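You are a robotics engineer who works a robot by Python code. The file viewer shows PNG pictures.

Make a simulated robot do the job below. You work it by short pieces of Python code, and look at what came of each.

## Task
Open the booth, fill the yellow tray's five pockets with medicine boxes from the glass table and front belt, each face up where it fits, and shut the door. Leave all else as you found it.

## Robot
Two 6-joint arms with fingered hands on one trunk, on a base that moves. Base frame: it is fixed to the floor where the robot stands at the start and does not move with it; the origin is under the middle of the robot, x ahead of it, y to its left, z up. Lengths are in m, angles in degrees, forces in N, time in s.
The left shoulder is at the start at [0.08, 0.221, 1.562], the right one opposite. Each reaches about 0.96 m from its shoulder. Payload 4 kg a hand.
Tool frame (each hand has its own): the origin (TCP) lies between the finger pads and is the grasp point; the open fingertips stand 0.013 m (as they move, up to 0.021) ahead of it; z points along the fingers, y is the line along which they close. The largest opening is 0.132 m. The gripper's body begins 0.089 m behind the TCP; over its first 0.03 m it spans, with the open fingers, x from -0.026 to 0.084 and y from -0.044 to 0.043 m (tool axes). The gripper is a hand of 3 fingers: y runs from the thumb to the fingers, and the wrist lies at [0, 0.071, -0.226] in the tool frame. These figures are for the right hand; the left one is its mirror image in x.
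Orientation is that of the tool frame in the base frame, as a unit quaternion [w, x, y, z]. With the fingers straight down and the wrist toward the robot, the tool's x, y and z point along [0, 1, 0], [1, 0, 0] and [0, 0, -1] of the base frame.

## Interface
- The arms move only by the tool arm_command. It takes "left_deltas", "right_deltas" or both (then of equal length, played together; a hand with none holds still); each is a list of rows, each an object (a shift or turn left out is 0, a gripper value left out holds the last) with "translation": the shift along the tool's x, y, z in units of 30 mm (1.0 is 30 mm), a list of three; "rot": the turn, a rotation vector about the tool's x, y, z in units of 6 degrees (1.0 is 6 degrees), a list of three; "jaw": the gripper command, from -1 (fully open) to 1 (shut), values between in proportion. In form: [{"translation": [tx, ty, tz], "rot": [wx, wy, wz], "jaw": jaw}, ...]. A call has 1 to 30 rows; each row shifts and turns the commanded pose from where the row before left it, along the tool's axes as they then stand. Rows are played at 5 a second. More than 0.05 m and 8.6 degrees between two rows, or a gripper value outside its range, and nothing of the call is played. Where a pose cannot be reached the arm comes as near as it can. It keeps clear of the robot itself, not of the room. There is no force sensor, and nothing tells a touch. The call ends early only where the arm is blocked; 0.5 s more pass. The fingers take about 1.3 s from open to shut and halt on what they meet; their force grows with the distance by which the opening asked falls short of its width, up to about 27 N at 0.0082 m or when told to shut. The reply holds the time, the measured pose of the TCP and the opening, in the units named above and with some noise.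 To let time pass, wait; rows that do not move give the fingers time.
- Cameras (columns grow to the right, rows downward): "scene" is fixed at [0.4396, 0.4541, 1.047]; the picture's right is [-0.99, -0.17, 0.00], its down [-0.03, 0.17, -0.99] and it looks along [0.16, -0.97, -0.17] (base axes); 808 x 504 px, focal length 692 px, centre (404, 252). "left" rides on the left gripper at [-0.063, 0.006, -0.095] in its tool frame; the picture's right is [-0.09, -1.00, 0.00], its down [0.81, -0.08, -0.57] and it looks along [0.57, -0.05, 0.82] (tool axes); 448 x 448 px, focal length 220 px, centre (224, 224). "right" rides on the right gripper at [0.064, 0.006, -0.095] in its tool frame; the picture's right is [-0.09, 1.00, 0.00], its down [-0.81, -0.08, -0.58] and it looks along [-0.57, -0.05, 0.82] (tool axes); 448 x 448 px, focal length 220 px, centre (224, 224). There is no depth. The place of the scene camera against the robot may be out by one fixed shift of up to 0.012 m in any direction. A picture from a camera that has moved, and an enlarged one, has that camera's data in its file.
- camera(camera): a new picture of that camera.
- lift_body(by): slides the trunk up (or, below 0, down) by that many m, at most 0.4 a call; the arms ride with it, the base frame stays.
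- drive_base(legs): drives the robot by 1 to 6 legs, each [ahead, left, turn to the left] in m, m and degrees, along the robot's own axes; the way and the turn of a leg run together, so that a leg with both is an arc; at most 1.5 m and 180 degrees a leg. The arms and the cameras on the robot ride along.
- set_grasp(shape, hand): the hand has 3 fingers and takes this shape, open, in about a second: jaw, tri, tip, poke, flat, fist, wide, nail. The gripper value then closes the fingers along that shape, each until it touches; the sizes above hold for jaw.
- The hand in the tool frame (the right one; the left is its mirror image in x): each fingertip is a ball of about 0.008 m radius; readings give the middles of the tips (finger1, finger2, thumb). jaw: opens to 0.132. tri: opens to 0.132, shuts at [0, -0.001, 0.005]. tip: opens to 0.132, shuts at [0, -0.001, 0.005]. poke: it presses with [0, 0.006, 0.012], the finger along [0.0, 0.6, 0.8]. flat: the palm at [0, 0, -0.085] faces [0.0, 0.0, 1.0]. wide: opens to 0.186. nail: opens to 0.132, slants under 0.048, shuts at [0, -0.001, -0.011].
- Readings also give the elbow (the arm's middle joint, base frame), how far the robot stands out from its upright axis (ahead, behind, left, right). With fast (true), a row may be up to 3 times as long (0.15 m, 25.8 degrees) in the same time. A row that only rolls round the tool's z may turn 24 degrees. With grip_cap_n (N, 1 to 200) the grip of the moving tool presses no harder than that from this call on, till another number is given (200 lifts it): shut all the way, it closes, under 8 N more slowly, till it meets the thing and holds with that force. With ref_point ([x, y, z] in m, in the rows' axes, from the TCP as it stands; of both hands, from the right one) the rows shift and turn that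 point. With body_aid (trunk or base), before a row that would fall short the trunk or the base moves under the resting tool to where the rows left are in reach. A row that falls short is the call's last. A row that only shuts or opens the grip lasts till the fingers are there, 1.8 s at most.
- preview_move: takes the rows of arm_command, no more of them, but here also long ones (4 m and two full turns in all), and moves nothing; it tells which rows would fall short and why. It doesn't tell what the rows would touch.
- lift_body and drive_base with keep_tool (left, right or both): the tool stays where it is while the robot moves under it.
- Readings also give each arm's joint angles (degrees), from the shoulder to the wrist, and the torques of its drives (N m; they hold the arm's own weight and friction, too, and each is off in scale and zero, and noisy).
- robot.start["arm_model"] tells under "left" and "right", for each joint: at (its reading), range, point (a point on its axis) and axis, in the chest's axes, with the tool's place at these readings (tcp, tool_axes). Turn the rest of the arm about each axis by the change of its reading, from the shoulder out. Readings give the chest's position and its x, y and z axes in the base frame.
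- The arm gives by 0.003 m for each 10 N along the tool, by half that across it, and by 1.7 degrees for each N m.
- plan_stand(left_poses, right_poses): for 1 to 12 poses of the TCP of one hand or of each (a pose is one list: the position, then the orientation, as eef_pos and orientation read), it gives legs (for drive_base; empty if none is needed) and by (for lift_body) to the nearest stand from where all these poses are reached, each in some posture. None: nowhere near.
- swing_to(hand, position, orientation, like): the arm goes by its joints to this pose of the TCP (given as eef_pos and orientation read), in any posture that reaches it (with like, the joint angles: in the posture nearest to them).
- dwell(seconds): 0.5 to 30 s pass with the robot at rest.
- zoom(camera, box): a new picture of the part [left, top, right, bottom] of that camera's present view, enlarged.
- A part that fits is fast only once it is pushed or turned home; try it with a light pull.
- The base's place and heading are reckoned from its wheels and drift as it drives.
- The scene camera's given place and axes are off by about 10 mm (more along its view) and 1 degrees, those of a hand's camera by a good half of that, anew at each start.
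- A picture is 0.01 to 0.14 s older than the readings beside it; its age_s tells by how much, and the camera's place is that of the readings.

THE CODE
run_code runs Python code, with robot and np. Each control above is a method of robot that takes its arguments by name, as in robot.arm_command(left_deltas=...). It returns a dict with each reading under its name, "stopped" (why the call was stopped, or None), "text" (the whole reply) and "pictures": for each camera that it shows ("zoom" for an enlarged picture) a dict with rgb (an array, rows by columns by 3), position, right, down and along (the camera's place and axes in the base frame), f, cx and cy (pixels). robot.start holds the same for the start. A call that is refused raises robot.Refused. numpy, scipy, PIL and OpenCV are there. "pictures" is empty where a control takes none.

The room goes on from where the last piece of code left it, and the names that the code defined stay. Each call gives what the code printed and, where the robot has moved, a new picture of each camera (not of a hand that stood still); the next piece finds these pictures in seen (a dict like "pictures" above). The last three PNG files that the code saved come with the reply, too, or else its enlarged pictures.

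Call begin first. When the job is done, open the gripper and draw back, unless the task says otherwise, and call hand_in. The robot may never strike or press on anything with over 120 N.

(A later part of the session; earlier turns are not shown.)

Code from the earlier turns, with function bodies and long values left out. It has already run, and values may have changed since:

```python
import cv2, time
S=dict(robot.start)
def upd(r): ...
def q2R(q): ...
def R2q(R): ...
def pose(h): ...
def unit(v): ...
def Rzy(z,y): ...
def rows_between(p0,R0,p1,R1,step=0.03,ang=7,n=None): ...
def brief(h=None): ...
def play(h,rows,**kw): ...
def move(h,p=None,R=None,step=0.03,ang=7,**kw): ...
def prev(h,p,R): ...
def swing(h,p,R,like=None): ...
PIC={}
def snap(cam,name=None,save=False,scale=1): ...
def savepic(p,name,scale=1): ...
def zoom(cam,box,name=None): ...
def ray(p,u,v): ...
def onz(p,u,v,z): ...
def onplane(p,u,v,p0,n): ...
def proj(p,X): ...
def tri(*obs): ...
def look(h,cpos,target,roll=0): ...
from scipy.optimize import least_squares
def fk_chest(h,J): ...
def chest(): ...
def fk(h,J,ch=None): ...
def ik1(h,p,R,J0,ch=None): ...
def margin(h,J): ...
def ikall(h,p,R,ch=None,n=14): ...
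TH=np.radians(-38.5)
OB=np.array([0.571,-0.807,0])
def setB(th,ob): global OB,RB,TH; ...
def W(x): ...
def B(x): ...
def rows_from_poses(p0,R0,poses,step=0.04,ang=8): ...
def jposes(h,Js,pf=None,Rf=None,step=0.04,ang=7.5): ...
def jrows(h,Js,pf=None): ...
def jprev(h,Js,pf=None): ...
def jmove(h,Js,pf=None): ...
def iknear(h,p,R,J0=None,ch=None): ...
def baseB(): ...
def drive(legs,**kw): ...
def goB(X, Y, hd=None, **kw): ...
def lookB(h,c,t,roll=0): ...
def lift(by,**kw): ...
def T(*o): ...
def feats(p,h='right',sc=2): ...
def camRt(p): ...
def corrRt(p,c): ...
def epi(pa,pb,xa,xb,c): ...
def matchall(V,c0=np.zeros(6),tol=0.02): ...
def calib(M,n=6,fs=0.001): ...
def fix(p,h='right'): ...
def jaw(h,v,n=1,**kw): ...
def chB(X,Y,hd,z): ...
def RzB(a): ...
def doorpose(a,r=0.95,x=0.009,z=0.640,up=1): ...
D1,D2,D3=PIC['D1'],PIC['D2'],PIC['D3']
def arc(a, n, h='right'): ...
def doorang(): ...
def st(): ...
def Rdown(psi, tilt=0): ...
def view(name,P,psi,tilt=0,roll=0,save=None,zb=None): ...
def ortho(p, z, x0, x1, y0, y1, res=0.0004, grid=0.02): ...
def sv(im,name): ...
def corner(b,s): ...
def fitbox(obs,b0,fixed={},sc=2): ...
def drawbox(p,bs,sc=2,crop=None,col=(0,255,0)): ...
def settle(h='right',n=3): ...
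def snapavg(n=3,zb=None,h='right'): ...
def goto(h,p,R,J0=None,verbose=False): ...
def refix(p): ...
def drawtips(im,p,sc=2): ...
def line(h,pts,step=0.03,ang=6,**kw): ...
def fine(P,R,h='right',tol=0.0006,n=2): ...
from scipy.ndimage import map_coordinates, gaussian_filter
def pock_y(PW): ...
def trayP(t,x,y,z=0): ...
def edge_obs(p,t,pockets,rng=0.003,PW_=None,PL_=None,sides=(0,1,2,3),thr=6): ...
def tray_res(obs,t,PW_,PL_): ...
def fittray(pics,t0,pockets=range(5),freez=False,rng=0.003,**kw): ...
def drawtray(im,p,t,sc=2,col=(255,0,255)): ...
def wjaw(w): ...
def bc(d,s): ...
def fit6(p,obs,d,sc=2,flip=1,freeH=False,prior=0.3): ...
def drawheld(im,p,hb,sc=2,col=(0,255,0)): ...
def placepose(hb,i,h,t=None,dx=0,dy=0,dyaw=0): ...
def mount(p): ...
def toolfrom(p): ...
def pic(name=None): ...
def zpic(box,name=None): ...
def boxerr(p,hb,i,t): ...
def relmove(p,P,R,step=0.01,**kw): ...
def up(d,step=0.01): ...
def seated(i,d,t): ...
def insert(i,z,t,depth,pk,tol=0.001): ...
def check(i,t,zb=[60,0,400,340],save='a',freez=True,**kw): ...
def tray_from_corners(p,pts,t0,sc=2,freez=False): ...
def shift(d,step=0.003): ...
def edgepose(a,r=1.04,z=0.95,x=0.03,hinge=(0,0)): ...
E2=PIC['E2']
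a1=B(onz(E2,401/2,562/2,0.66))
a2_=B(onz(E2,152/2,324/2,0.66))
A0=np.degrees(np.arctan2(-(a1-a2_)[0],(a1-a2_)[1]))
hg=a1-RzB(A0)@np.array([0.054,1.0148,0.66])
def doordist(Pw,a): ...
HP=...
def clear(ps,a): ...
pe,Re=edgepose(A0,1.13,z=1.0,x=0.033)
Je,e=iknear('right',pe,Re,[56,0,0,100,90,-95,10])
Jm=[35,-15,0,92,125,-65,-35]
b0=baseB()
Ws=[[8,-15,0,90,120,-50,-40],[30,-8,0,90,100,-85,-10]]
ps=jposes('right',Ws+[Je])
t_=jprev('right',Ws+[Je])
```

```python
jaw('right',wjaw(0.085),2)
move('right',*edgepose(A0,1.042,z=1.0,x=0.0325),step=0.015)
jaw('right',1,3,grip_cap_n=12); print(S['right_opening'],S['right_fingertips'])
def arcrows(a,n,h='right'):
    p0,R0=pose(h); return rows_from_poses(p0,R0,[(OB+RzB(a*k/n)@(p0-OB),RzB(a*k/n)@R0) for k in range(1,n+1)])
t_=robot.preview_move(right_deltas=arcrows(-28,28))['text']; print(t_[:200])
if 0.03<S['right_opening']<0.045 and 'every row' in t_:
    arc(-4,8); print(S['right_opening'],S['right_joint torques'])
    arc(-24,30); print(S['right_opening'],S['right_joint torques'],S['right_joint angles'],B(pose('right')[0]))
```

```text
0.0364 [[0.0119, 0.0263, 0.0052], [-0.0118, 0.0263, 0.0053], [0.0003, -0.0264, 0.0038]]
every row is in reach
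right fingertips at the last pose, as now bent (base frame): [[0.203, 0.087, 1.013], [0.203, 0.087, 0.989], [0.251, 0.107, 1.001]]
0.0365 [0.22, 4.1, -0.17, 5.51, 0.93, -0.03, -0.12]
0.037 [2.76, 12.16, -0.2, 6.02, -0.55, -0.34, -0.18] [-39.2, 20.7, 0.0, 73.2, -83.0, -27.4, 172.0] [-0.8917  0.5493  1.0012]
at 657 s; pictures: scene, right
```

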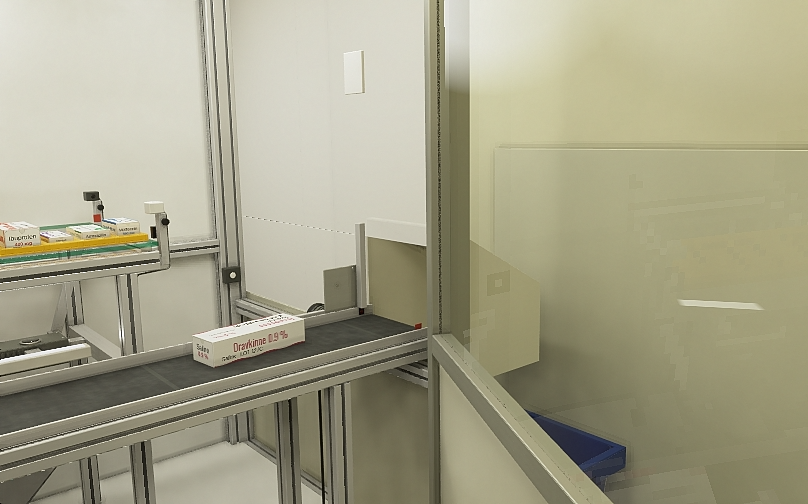

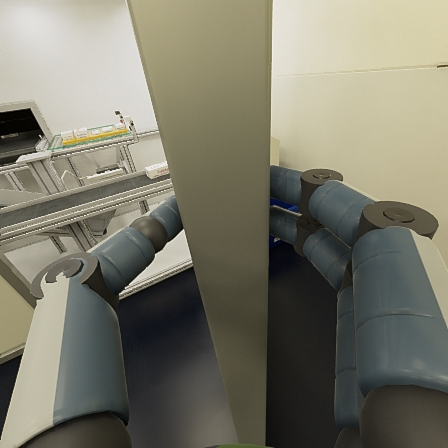

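```python
A1=np.degrees(np.arctan2(-B(pose('right')[0])[0],B(pose('right')[0])[1]))+1.8; print(A1)
jaw('right',wjaw(0.10),3); print(S['right_opening'])
b=baseB(); d=RzB(A1)@np.array([0,1,0])
goB(b[0]+d[0]*0.10,b[1]+d[1]*0.10+0.005); b=baseB(); print(B(pose('right')[0]))
goB(b[0]-0.1,b[1]+0.35); print(B(pose('right')[0]))
Jt=[15,5,0,95,40,-70,-60]
Ws=[[-25,5,0,90,-40,-35,110],[-5,0,0,95,10,-50,10],Jt]
ps=jposes('right',Ws); print('clear',round(clear(ps,A1),3),jprev('right',Ws)[:200])
```

```text
60.16544685845895
0.1002
baseB [-1.6915  0.5567 -1.23  ]
[-0.976   0.5981  1.001 ]
baseB [-1.7896  0.9185 -1.23  ]
[-1.0775  0.9578  1.0013]
rows 24 B range [-1.1397  0.7184  0.8779] [-1.0801  0.9272  0.9907]
clear 0.245 every row is in reach
right fingertips at the last pose, as now bent (base frame): [[0.152, 0.411, 0.989], [0.151, 0.387, 0.99], [0.149, 0.393, 0.872]]
at 664 s; pictures: scene, right, left
```

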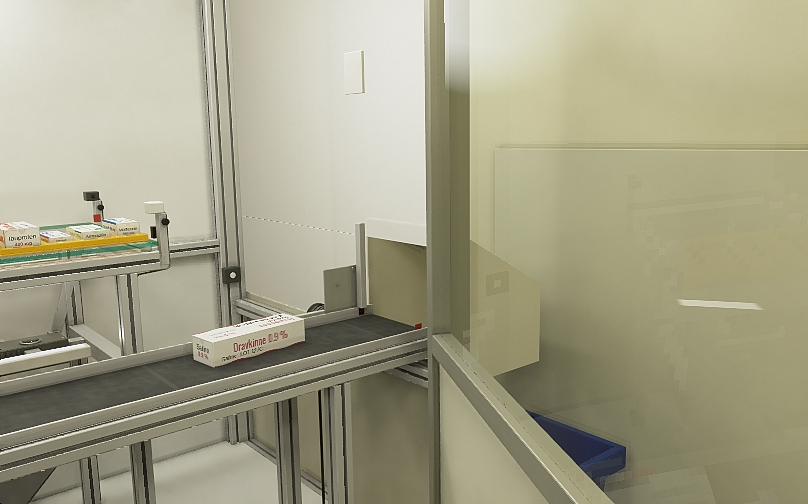

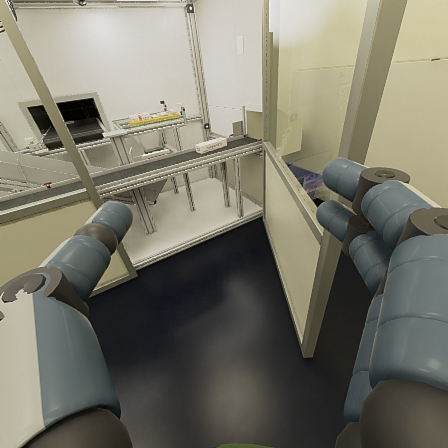

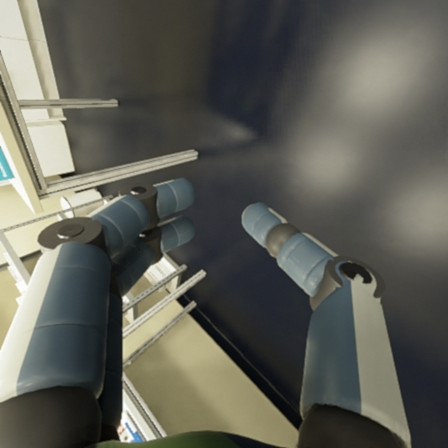

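```python
pic('H0')
print('left door corner',B(onz(PIC['H0'],137,278,0.027)),'sill right',B(onz(PIC['H0'],264,217,0.0)))
jmove('right',Ws); print(S['right_joint angles'])
lift(1.054-S['chest position'][2])
stv=(-1.43,0.70,baseB()[2],1.054)
Jp,e=ik1('right',*doorpose(A1,x=-0.11),[20,15,0,82,48,-90,-80],chB(*stv)); print(Jp,e)
ps=jposes('right',[Jp]); t_=jprev('right',[Jp]); print('clear',round(clear(ps,A1),3),t_[:40])
if 'every row' in t_ and clear(ps,A1)>0.1:
    jmove('right',[Jp]); print(B(pose('right')[0]),S['stands out'])
    p0,R0=pose('right'); b=baseB(); way=[b[:2],np.array([-1.72,0.58]),np.array(stv[:2])]
    print('drive clear',min(clear([(p0+RB@np.r_[u+(v-u)*s-b[:2],0],R0) for s in np.linspace(0,1,20)],A1) for u,v in zip(way[:-1],way[1:])))
```

```text
left door corner [0.0099 1.0958 0.027 ] sill right [0.0776 0.0028 0.    ]
[15.1, 5.4, 0.0, 94.7, 40.0, -70.3, -60.4]
[  37.8892   14.0813    0.       83.8356   50.6717 -102.2727  -89.7329] 3.80387738458893e-09
rows 5 B range [-1.2394  0.593   0.6246] [-1.1552  0.6867  0.6393]
clear 0.271 every row is in reach
right fingertips a
[-1.2386  0.5941  0.6367] [0.585, 0.29, 0.679, 0.575]
drive clear 0.11127606336881543
at 676 s; pictures: scene, right, left
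```

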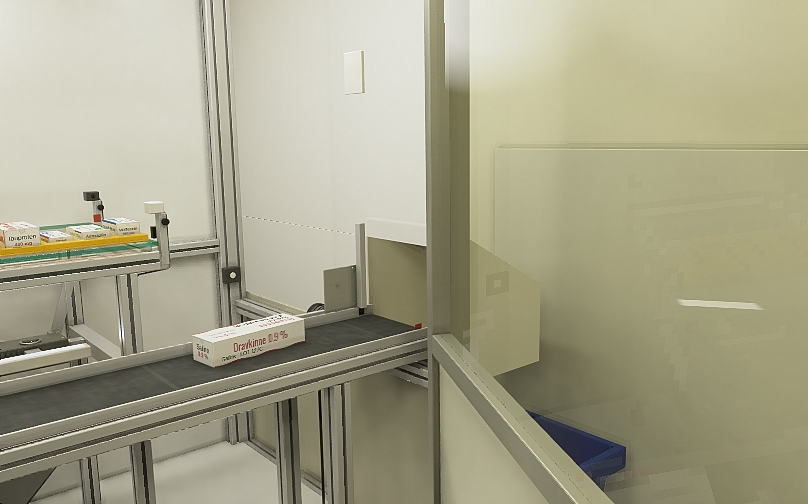

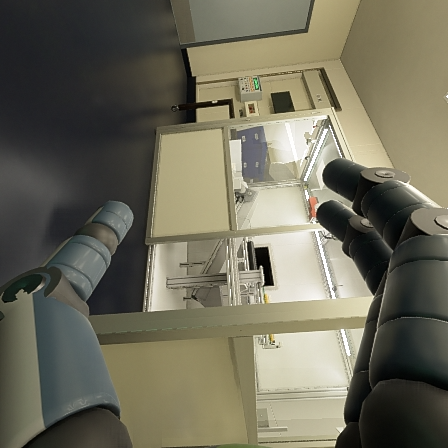

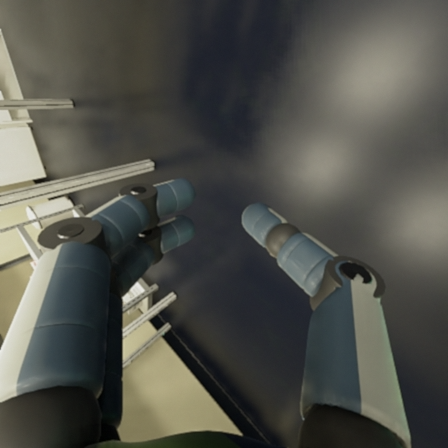

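```python
goB(-1.72,0.58); goB(-1.43,0.70); jaw('right',-0.1,2)
move('right',*doorpose(A1,x=-0.10,r=0.965,z=0.6416)); p=pic('K1'); savepic(p,'a',2)
move('right',*doorpose(A1,x=-0.08,r=0.98,z=0.71)); p=pic('K2'); savepic(p,'b',2); brief('right')
```

```text
baseB [-1.7215  0.5611 -1.63  ]
baseB [-1.4215  0.7068 -1.63  ]
right pos [0.1455, 0.0057, 0.7111] q [0.405, 0.406, 0.58, 0.579] open 0.0723 J [35.9, 9.5, 0.0, 102.0, 53.4, -108.9, -77.5] elb [-0.1388, 0.2533, 0.6915]
t 686.1 base [-0.0778, 0.5675, -41.4] chest [-0.0775, 0.5674, 1.0554] stopped None
at 686 s; pictures: scene, right, left, a.png, b.png
```

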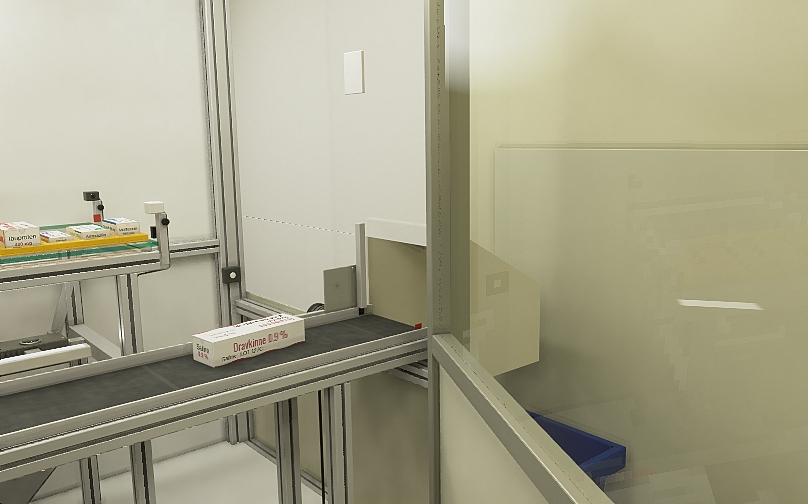

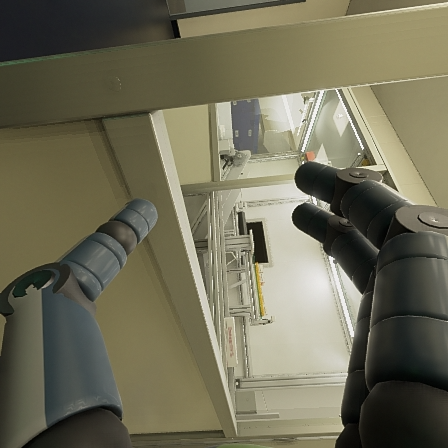

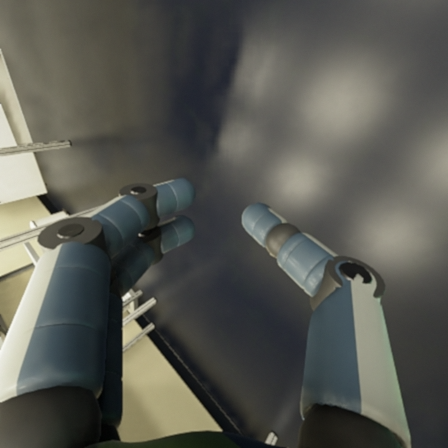

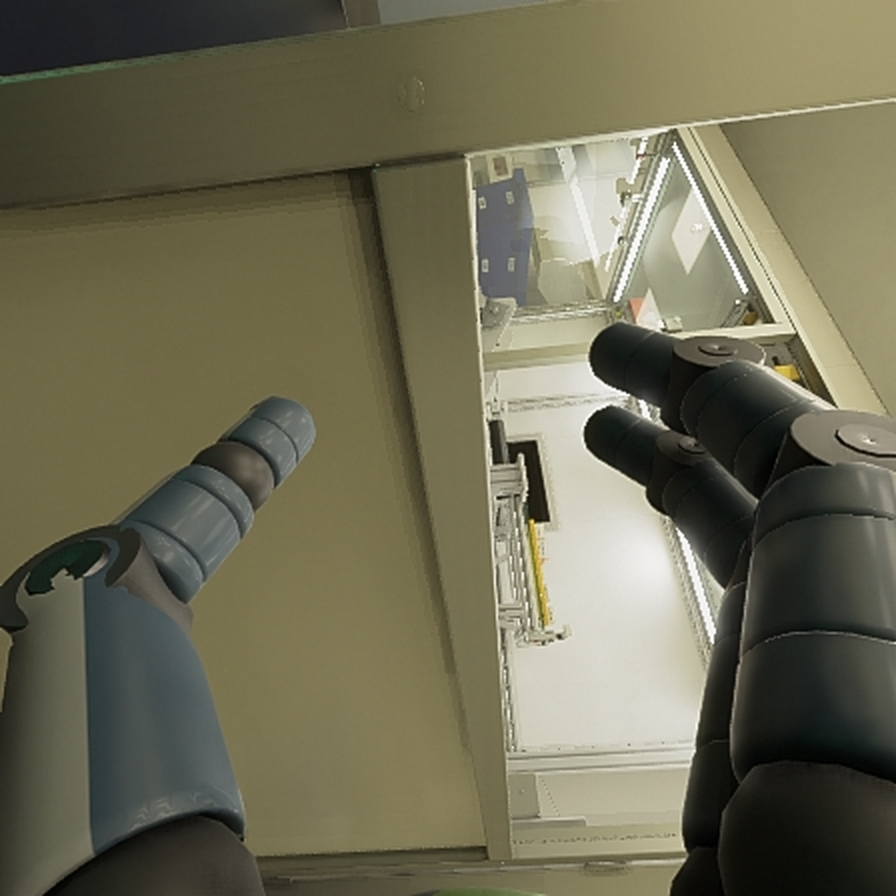

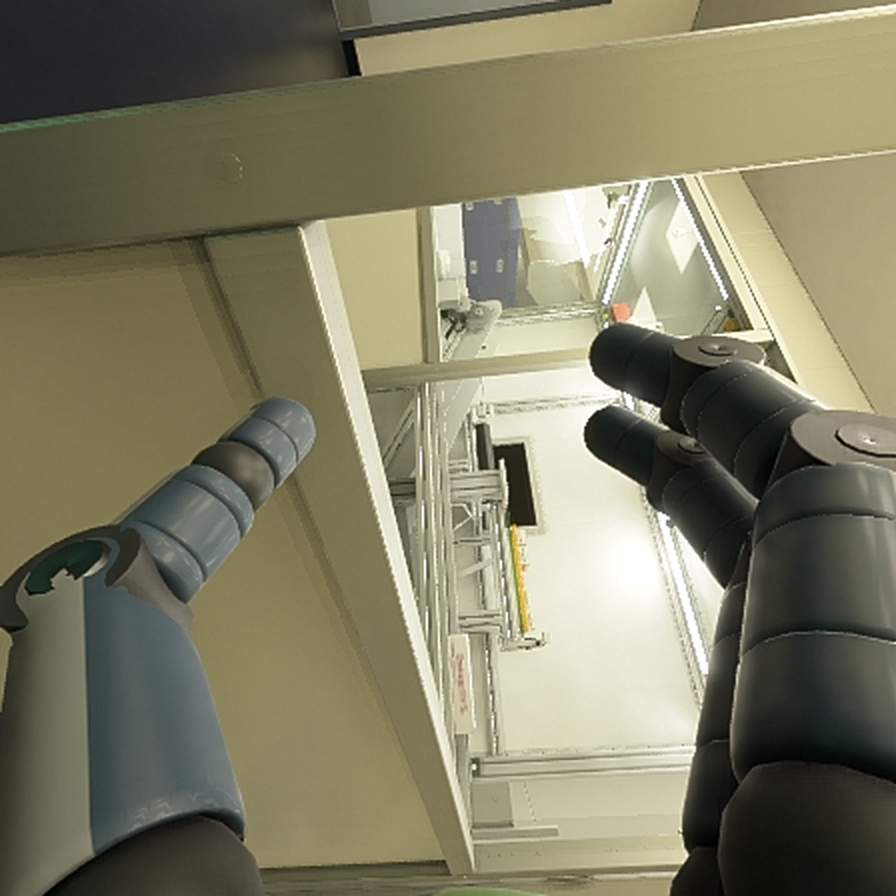

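```python
K1,K2=PIC['K1'],PIC['K2']
pts=[T((K1,411,92),(K2,230,168)),T((K1,466,156),(K2,299,226)),T((K1,372,170),(K2,205,238))]
for X,e in pts: print(RzB(-A1)@X,e)
c=(pts[1][0]+pts[2][0])/2; c[2]=0
def far_dir(p,u,v,c,L=0.97):
    o,d=ray(p,u/2,v/2); o=B(o); d=d@RB; s=least_squares(lambda t:[np.linalg.norm((o+d*t[0])[:2]-c[:2])-L],[1.0]).x[0]; X=o+d*s; v=c-X; return X,np.degrees(np.arctan2(-v[0],v[1]))
print(far_dir(K1,505,858,c),far_dir(K2,466,872,c))
print('ref (door shut, first time)',far_dir(D1,503,850,B(D1['position'])*0+B(tri((D1,470/2,121/2),(D2,288/2,242/2),(D3,680/2,198/2))[0])*[1,1,0]))
```

```text
[0.0121 1.0412 0.6404] [0. 0.]
[0.0135 1.0196 0.659 ] [0.0004 0.0004]
[0.0146 1.0191 0.6207] [0.0006 0.0006]
(array([-0.0363,  0.0359,  0.6449]), np.float64(60.110017375607825)) (array([-0.0369,  0.0349,  0.644 ]), np.float64(60.038029136506545))
ref (door shut, first time) (array([0.0322, 0.0967, 0.6434]), np.float64(-0.17560510803705484))
at 686 s; pictures: none, as the robot has not moved
```

```python
setB(TH,W(RzB(A1)@np.array([0,0.0045,0])))
J=np.array(S['right_joint angles'])
for st_,angs in(((-1.42,0.705,-1.6),(60,43)),((-1.14,1.12,-1.6),(43,24)),((-0.80,1.37,-1.6),(24,10,0,-3))):
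    for a in angs:
        J,e=ik1('right',*doorpose(a,r=0.965,x=0.018),J,chB(*st_,1.055)); print(st_,a,np.round(J),round(e,4))
move('right',*doorpose(A1,x=-0.04,r=0.965,z=0.640)); jaw('right',0.05,2); p=pic()
pp_,RR=doorpose(A1,x=0.0175,r=0.965,z=0.640); relmove(p,B(pp_),RR)
jaw('right',1,3,grip_cap_n=25); print(S['right_opening'],S['right_fingertips'],S['right_joint torques'])
if 0.03<S['right_opening']<0.042:
    arc(-3,6); st(); arc(43-doorang(),20); st()
```

```text
(-1.42, 0.705, -1.6) 60 [ 22.  10.   0.  89.  50. -91. -79.] 0.0
(-1.42, 0.705, -1.6) 43 [-10.  27.   0.  65.  33. -52. -46.] 0.0
(-1.14, 1.12, -1.6) 43 [  51.    6.    0.   94.   51. -101.  -85.] 0.0
(-1.14, 1.12, -1.6) 24 [ 10.  18.   0.  78.  32. -57. -44.] 0.0
(-0.8, 1.37, -1.6) 24 [ 66.   0.   0. 101.  51. -98. -82.] 0.0
(-0.8, 1.37, -1.6) 10 [ 32.   7.   0.  93.  36. -64. -49.] 0.0
(-0.8, 1.37, -1.6) 0 [ 18.  28.   0.  63.  21. -45. -28.] 0.0
(-0.8, 1.37, -1.6) -3 [ 15.  38.   0.  45.  18. -36. -24.] 0.0
0.0356 [[0.0129, 0.0258, 0.0048], [-0.012, 0.0264, 0.0047], [-0.0002, -0.026, 0.0029]] [-0.07, 9.4, -0.15, 5.93, 1.77, 0.1, -0.08]
ang 57.2 [-0.8021  0.5388  0.6366] 0.0356 [16.4, 9.2, 0.0, 90.1, 48.4, -84.8, -73.2] [0.28, 10.57, -0.22, 6.86, 2.37, 0.44, -0.01]
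ang 42.9 [-0.6454  0.7216  0.6392] 0.0359 [-10.2, 25.5, 0.0, 66.9, 33.3, -52.7, -45.1] [4.02, 15.61, -0.12, 7.99, 0.84, 1.89, 0.47]
at 699 s; pictures: scene, right
```

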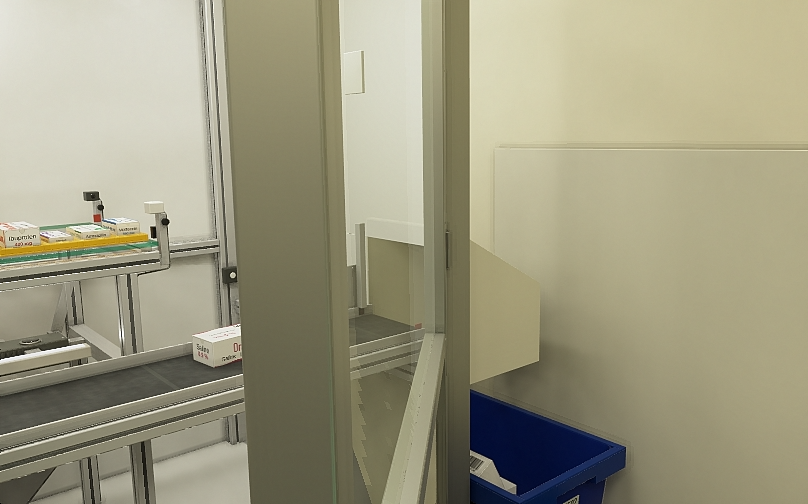

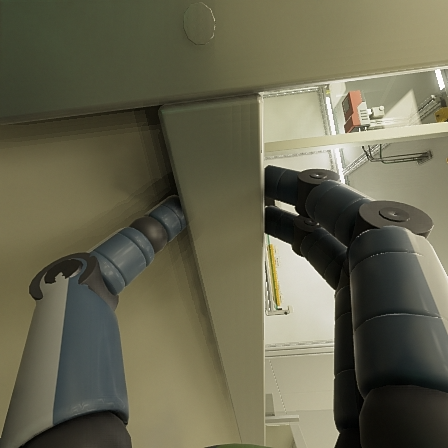

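```python
goB(-1.14,1.12,keep_tool='right'); st()
if S['right_opening']>0.03 and not S['stopped']:
    arc(24-doorang(),24); st()
    goB(-0.80,1.38,keep_tool='right'); st()
if S['right_opening']>0.03 and not S['stopped']:
    arc(6-doorang(),26); st()
p=pic('K3'); savepic(p,'a',2)
```

```text
baseB [-1.1422  1.1296 -1.73  ]
ang 42.7 [-0.6429  0.7227  0.6407] 0.0349 [50.9, 6.5, 0.0, 93.7, 51.1, -100.8, -85.3] [0.23, 8.43, -0.04, 5.53, 1.83, -0.39, -0.2]
ang 23.7 [-0.3749  0.8976  0.6401] 0.0349 [10.5, 18.1, 0.0, 78.3, 33.2, -57.8, -44.8] [8.88, 13.41, -0.1, 6.84, -0.92, 2.32, 1.05]
baseB [-0.7901  1.3788 -1.73  ]
ang 23.3 [-0.3674  0.897   0.6402] 0.0349 [66.4, 0.2, 0.0, 101.1, 50.8, -99.5, -82.6] [4.84, 13.61, -0.21, 7.06, 1.33, 3.86, 1.42]
ang 5.8 [-0.0801  0.9735  0.6395] 0.035 [26.0, 12.5, 0.0, 85.6, 32.1, -58.3, -42.4] [12.49, 13.05, -0.16, 5.68, -2.11, 2.92, 1.45]
at 730 s; pictures: scene, right, left, a.png
```

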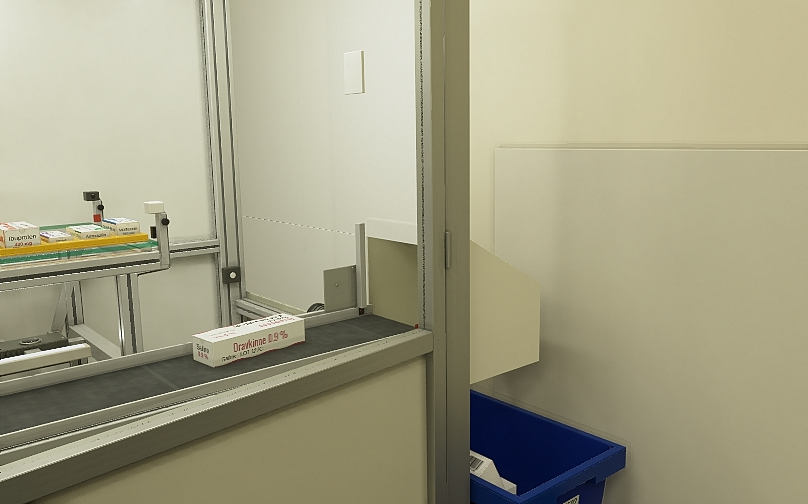

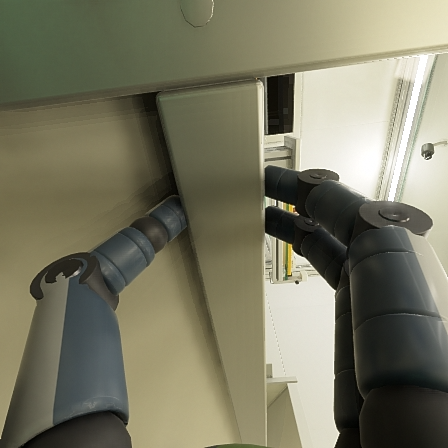

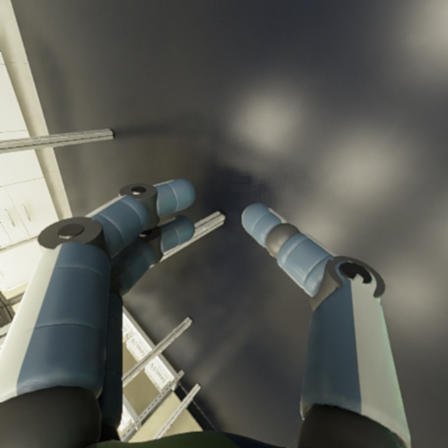

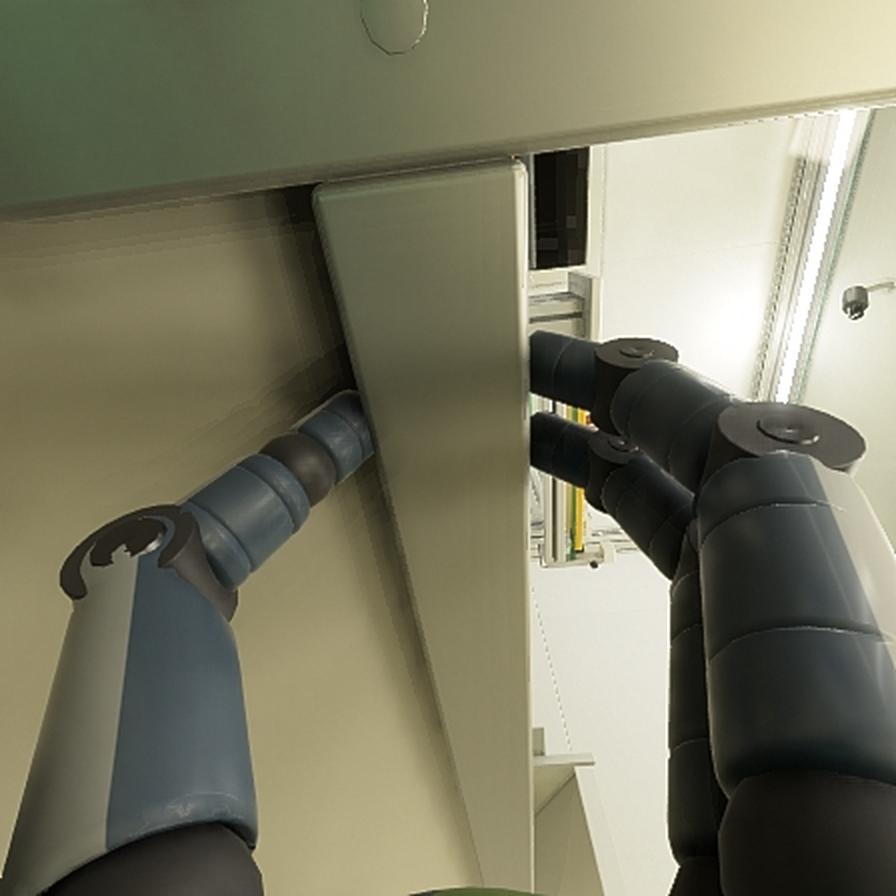

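```python
jaw('right',0.2,2); jaw('right',1,3); st()
def rail_shift(img):
    ref=np.asarray(PIC['scene0']['rgb']).astype(float).mean(2); g=np.asarray(img['rgb']).astype(float).mean(2); out=[]
    for x0 in(150,250):
        yc=int(458-x0*0.275); r=ref[yc-16:yc+24,x0:x0+12].mean(1); best=None
        for s in np.arange(-3,32,0.1):
            v=map_coordinates(g[:,x0:x0+12].mean(1),[np.arange(yc-16,yc+24)+s],order=1,mode='nearest')
            c=np.corrcoef(np.diff(v),np.diff(r))[0,1]
            if best is None or c>best[0]: best=(round(c,2),round(s,1))
        out.append(best)
    return out
print(rail_shift(snap('scene')))
for a in(-3,-2):
    arc(a,6); upd(robot.dwell(seconds=0.5)); st(); print(rail_shift(snap('scene')))
```

```text
ang 5.9 [-0.0818  0.9647  0.6374] 0.0353 [26.6, 12.7, 0.0, 85.2, 32.1, -58.0, -42.4] [-0.02, 9.52, -0.12, 5.83, 0.78, 0.45, -0.06]
[(np.float64(0.89), np.float64(24.7)), (np.float64(0.89), np.float64(15.9))]
ang 2.9 [-0.0308  0.9694  0.6365] 0.0356 [22.3, 18.9, 0.0, 76.7, 27.9, -52.5, -36.5] [1.65, 12.39, -0.1, 6.26, 0.42, 0.91, 0.15]
[(np.float64(0.94), np.float64(14.5)), (np.float64(0.93), np.float64(9.5))]
ang 1.0 [0.0017 0.9694 0.6385] 0.0356 [20.0, 23.5, 0.0, 69.8, 25.1, -48.7, -32.8] [5.52, 13.01, 0.02, 5.86, -0.41, 1.18, 0.52]
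[(np.float64(0.96), np.float64(8.4)), (np.float64(0.95), np.float64(5.5))]
at 738 s; pictures: scene, right
```

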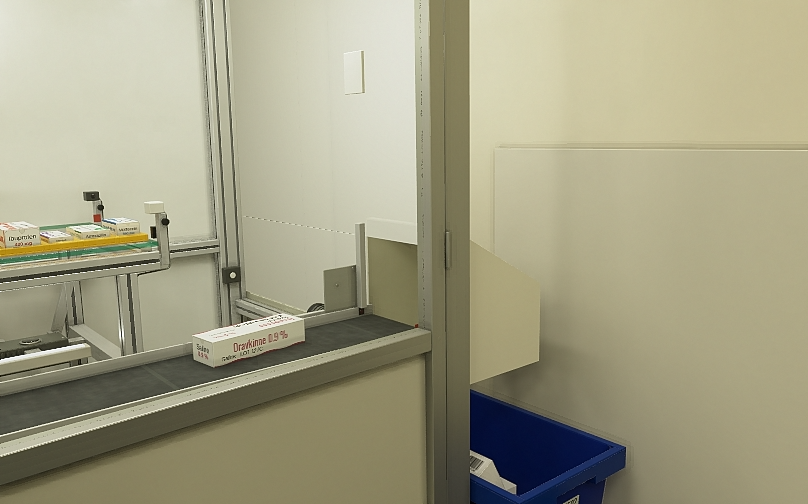

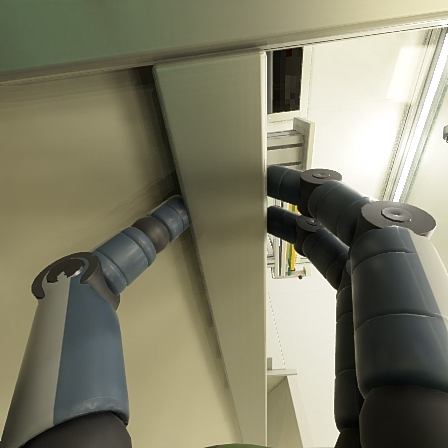

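```python
def fwd(d,step=0.005):
    p,R=pose('right'); return play('right',rows_between(p,R,p+R[:,2]*d,R,step))
for d in(0.024,0.010,0.005,0.004,0.003,0.003):
    fwd(d); upd(robot.dwell(seconds=0.5)); s=rail_shift(snap('scene')); print(d,B(pose('right')[0]),S['right_opening'],S['right_joint torques'],[float(x[1]) for x in s])
    if s[0][1]<=0.05: break
```

```text
0.024 [0.0276 0.9713 0.6382] 0.0356 [5.26, 13.47, -0.16, 6.22, -0.14, 1.08, 0.37] [4.3, 2.8]
0.01 [0.0402 0.9695 0.6385] 0.0352 [4.21, 12.92, -0.19, 6.23, 0.14, 0.74, 0.11] [2.1, 1.3]
0.005 [0.0459 0.9707 0.6385] 0.0352 [4.63, 11.96, -0.04, 5.74, -0.03, 0.45, 0.13] [1.2, 0.8]
0.004 [0.0495 0.9694 0.6384] 0.0352 [4.25, 12.33, -0.06, 5.77, 0.02, 0.54, 0.16] [0.4, 0.5]
0.003 [0.0503 0.9703 0.6382] 0.0352 [2.96, 13.56, -0.32, 6.52, 0.3, 0.75, 0.08] [0.3, 0.4]
0.003 [0.0527 0.9702 0.6382] 0.0353 [3.02, 14.94, -0.22, 6.59, 0.33, 1.06, 0.2] [0.2, 0.1]
at 745 s; pictures: scene, right
```

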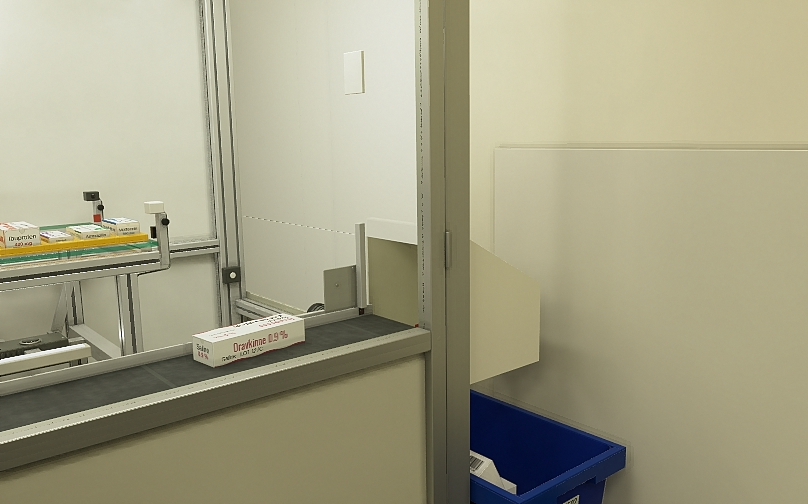

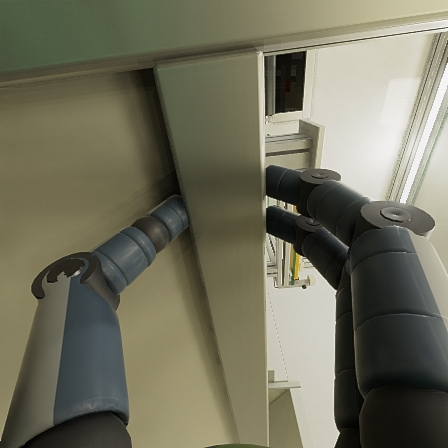

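```python
fwd(0.003); upd(robot.dwell(seconds=0.5)); print(B(pose('right')[0]),S['right_joint torques'],rail_shift(snap('scene')))
jaw('right',-0.1,3); fwd(-0.07,0.012); upd(robot.dwell(seconds=1.5)); print(rail_shift(snap('scene')))
p0,R0=pose('right')
move('right',p0+RB@np.array([-0.02,0.06,0.05]),R0); p=pic('Z1'); savepic(p,'a',2)
move('right',p0+RB@np.array([-0.02,0.07,-0.06]),R0); p=pic('Z2'); savepic(p,'b',2)
```

```text
[0.0534 0.9702 0.6381] [1.72, 15.64, 0.01, 6.58, 0.39, 1.09, 0.17] [(np.float64(0.98), np.float64(0.2)), (np.float64(0.97), np.float64(0.2))]
[(np.float64(0.99), np.float64(0.1)), (np.float64(0.98), np.float64(0.2))]
at 755 s; pictures: scene, right, a.png, b.png
```

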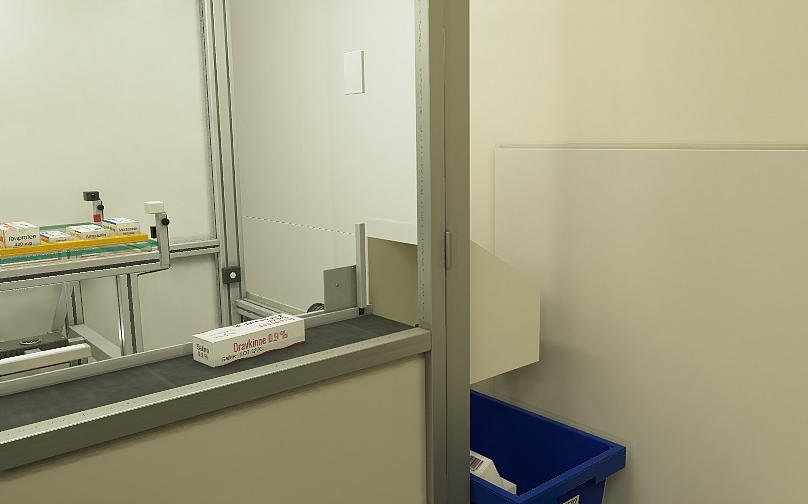

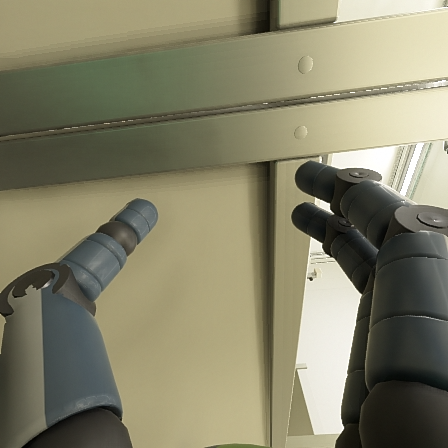

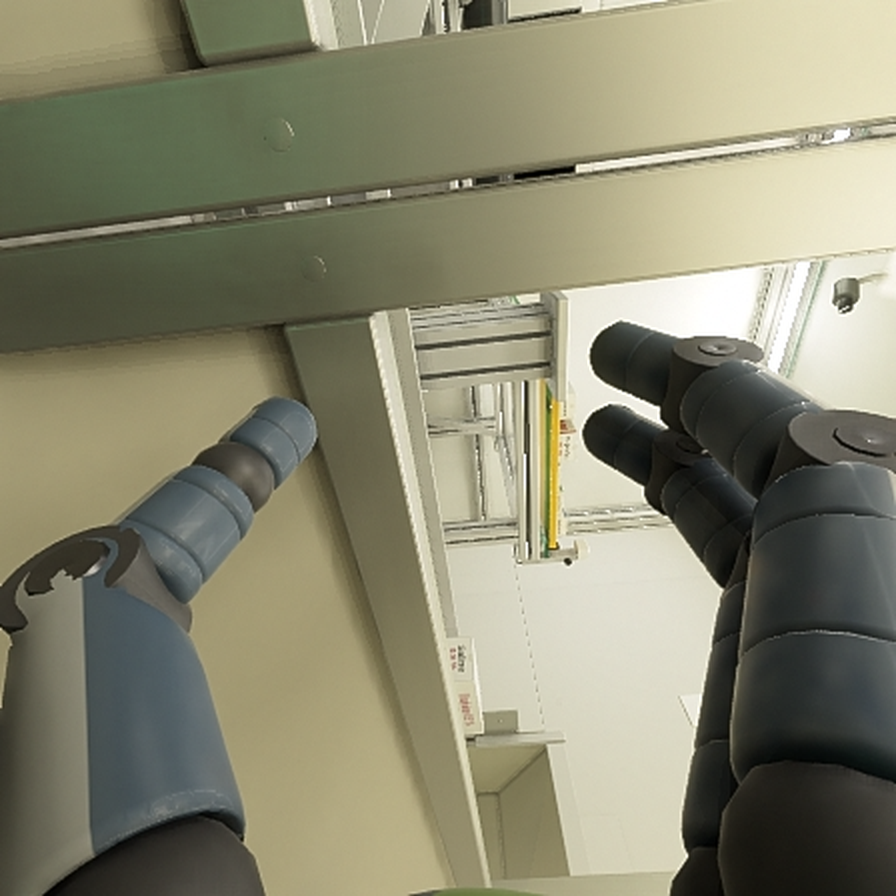

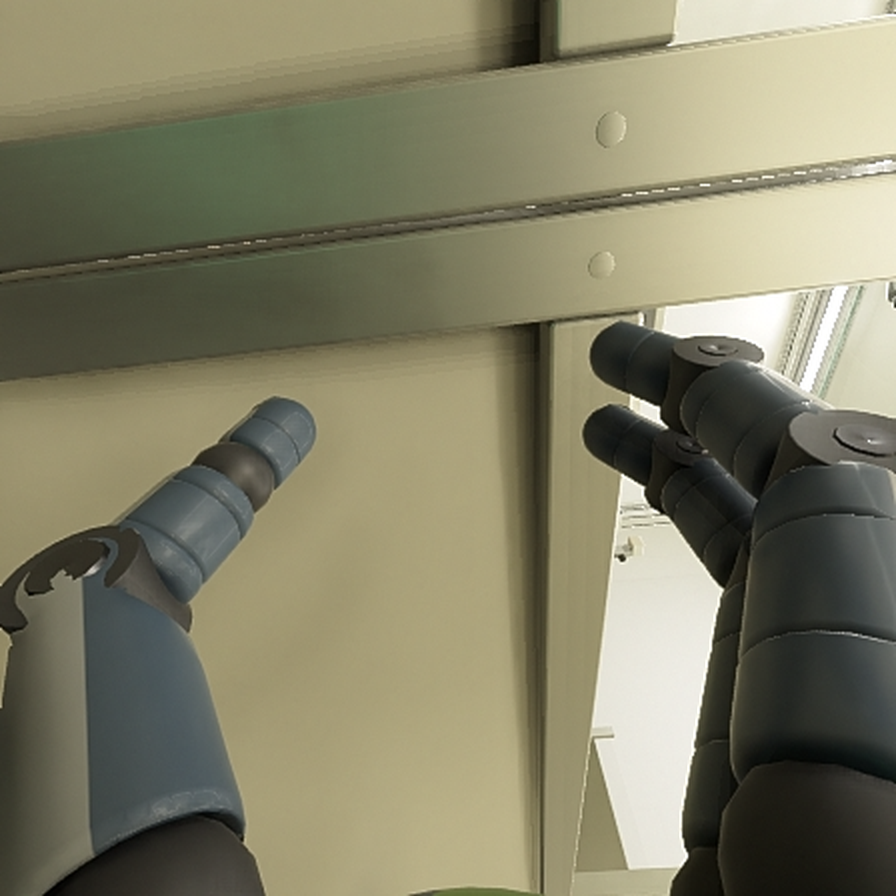

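```python
Z1,Z2=PIC['Z1'],PIC['Z2']
sR=T((Z1,314,268),(Z2,601,265)); sL=T((Z1,278,134),(Z2,611,129)); print(sR,sL,RzB(1.9)@(sL[0]-sR[0]))
jaw('right',-1,2); jaw('left',-1,2)
b=baseB(); goB(-1.0,1.25); lift(0.35)
p,R=lookB('right',[-0.40,0.85,1.25],[0.5,0.62,0.85]); ok=goto('right',p,R); print(ok,B(pose('right')[0]))
p=pic('END'); savepic(p,'a',2)
uv=proj(p,W([0.58,0.55,0.86])); z=zoom('right',[uv[0]-55,uv[1]-55,uv[0]+55,uv[1]+55]); savepic(z,'b',2)
s=snap('scene'); print(rail_shift(s))
d=np.abs(cv2.GaussianBlur(s['rgb'].astype(np.float32),(0,0),1)-cv2.GaussianBlur(PIC['scene0']['rgb'].astype(np.float32),(0,0),1)).mean(2); sv(np.clip(d*5,0,255).astype(np.uint8),'c')
```

```text
(array([0.0484, 1.0549, 0.6418]), array([0.0011, 0.0011])) (array([0.0479, 1.098 , 0.6417]), array([0.0011, 0.0011])) [-0.0019  0.0431 -0.    ]
baseB [-1.0082  1.2543 -1.83  ]
True [-0.2962  0.8257  1.2083]
[(np.float64(0.97), np.float64(0.2)), (np.float64(0.98), np.float64(0.0))]
at 770 s; pictures: scene, right, left, a.png, b.png, c.png
```

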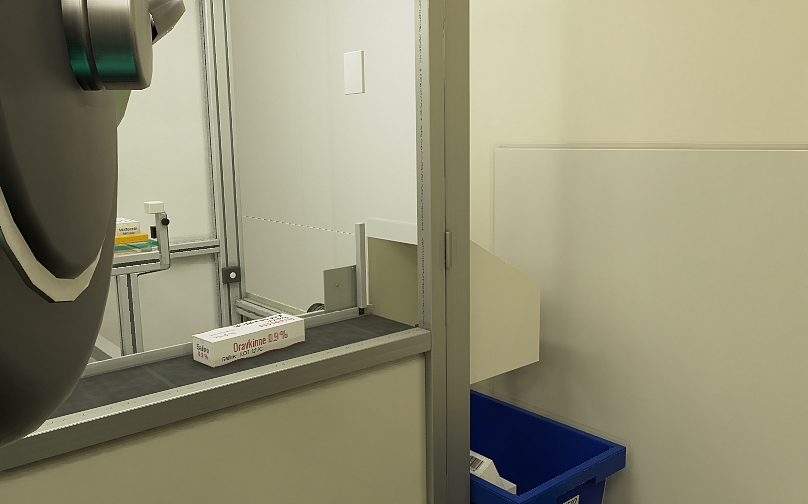

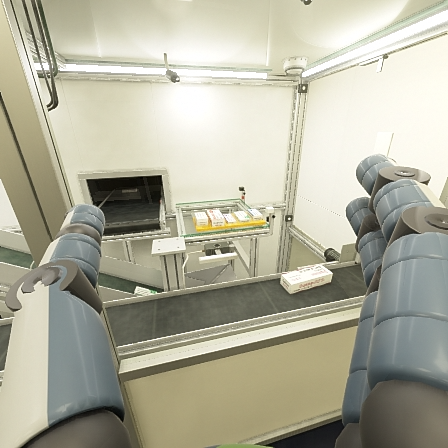

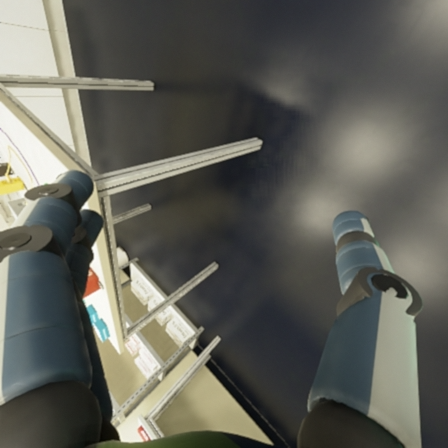

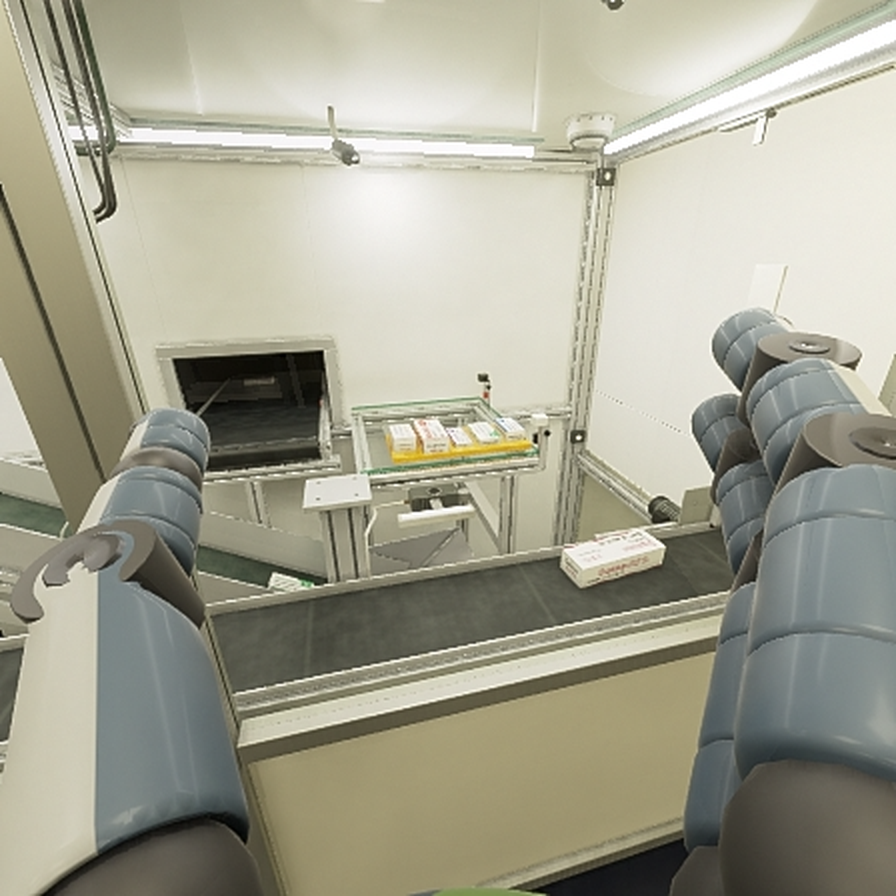

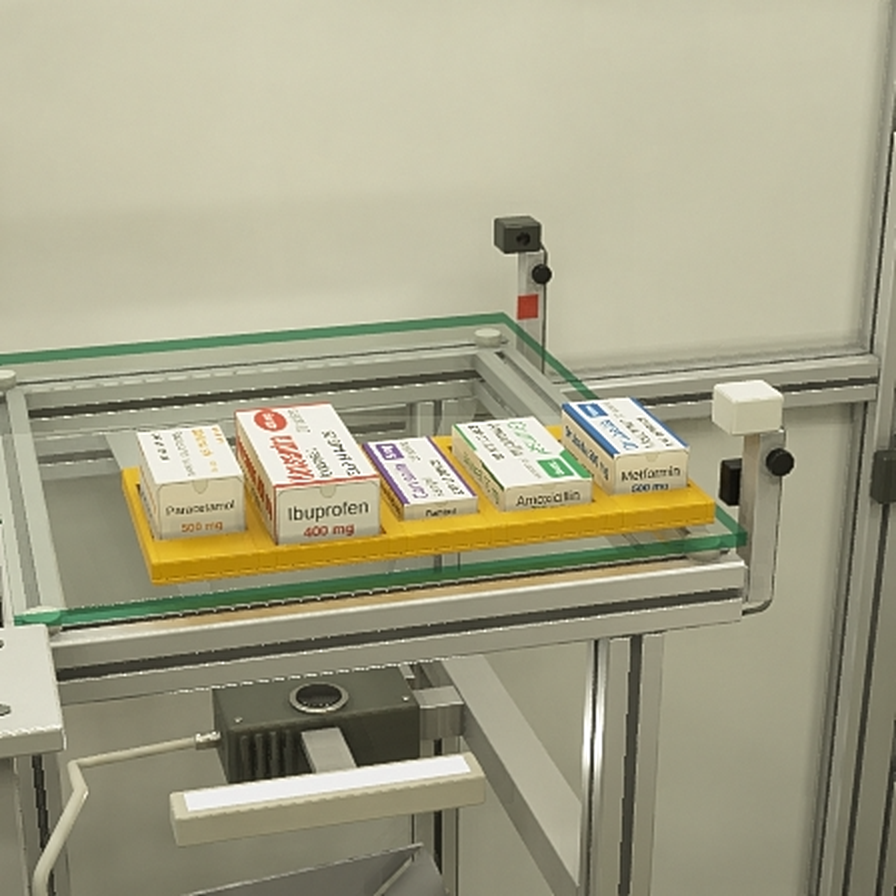

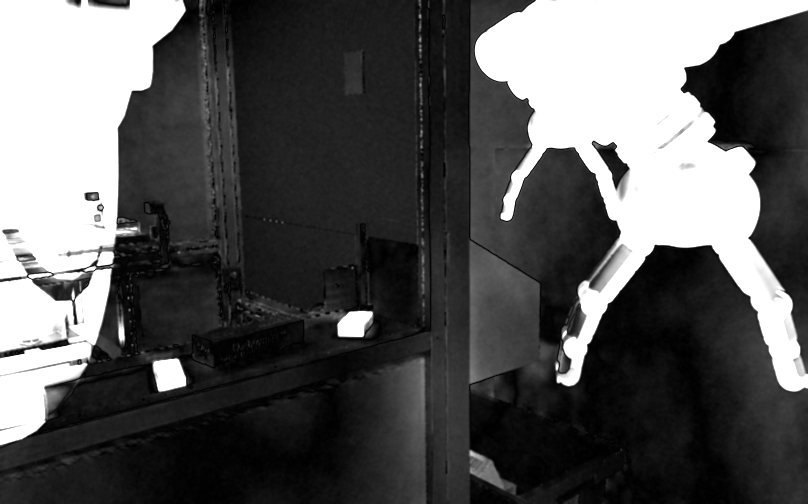

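```python
Jq=[10,-12,0,118,80,-25,0]
ps=jposes('left',[Jq]); t_=jprev('left',[Jq]); print(t_[:30])
if 'every row' in t_ and max(B(p)[0] for p,R in ps)<-0.25:
    jmove('left',[Jq]); upd(robot.dwell(seconds=0.5)); l=snap('left',save=True)
    uv=proj(l,W([0.85,3.9,1.2])); print(uv); a=zoom('left',[30,120,150,240]); savepic(a,'a',2)
brief()
```

```text
rows 26 B range [-0.9657  1.537   0.8992] [-0.3967  1.9364  1.1514]
every row is in reach
left fin
[ 50.2132 154.9532]
left pos [1.2373, 0.5533, 1.1545] q [0.805, 0.109, 0.578, -0.076] open 0.1304 J [9.9, -12.1, 0.0, 118.8, 78.9, -25.0, 1.4] elb [0.761, 0.8642, 1.0288]
right pos [0.8593, -0.0591, 1.2087] q [0.384, 0.574, -0.259, 0.675] open 0.1318 J [26.8, 15.4, 0.0, 100.7, 78.7, -55.8, 16.0] elb [0.553, 0.3836, 1.054]
t 776.1 base [0.5886, 0.7281, -41.6] chest [0.5902, 0.7257, 1.4039] stopped None
at 776 s; pictures: scene, left, left.png, a.png
```

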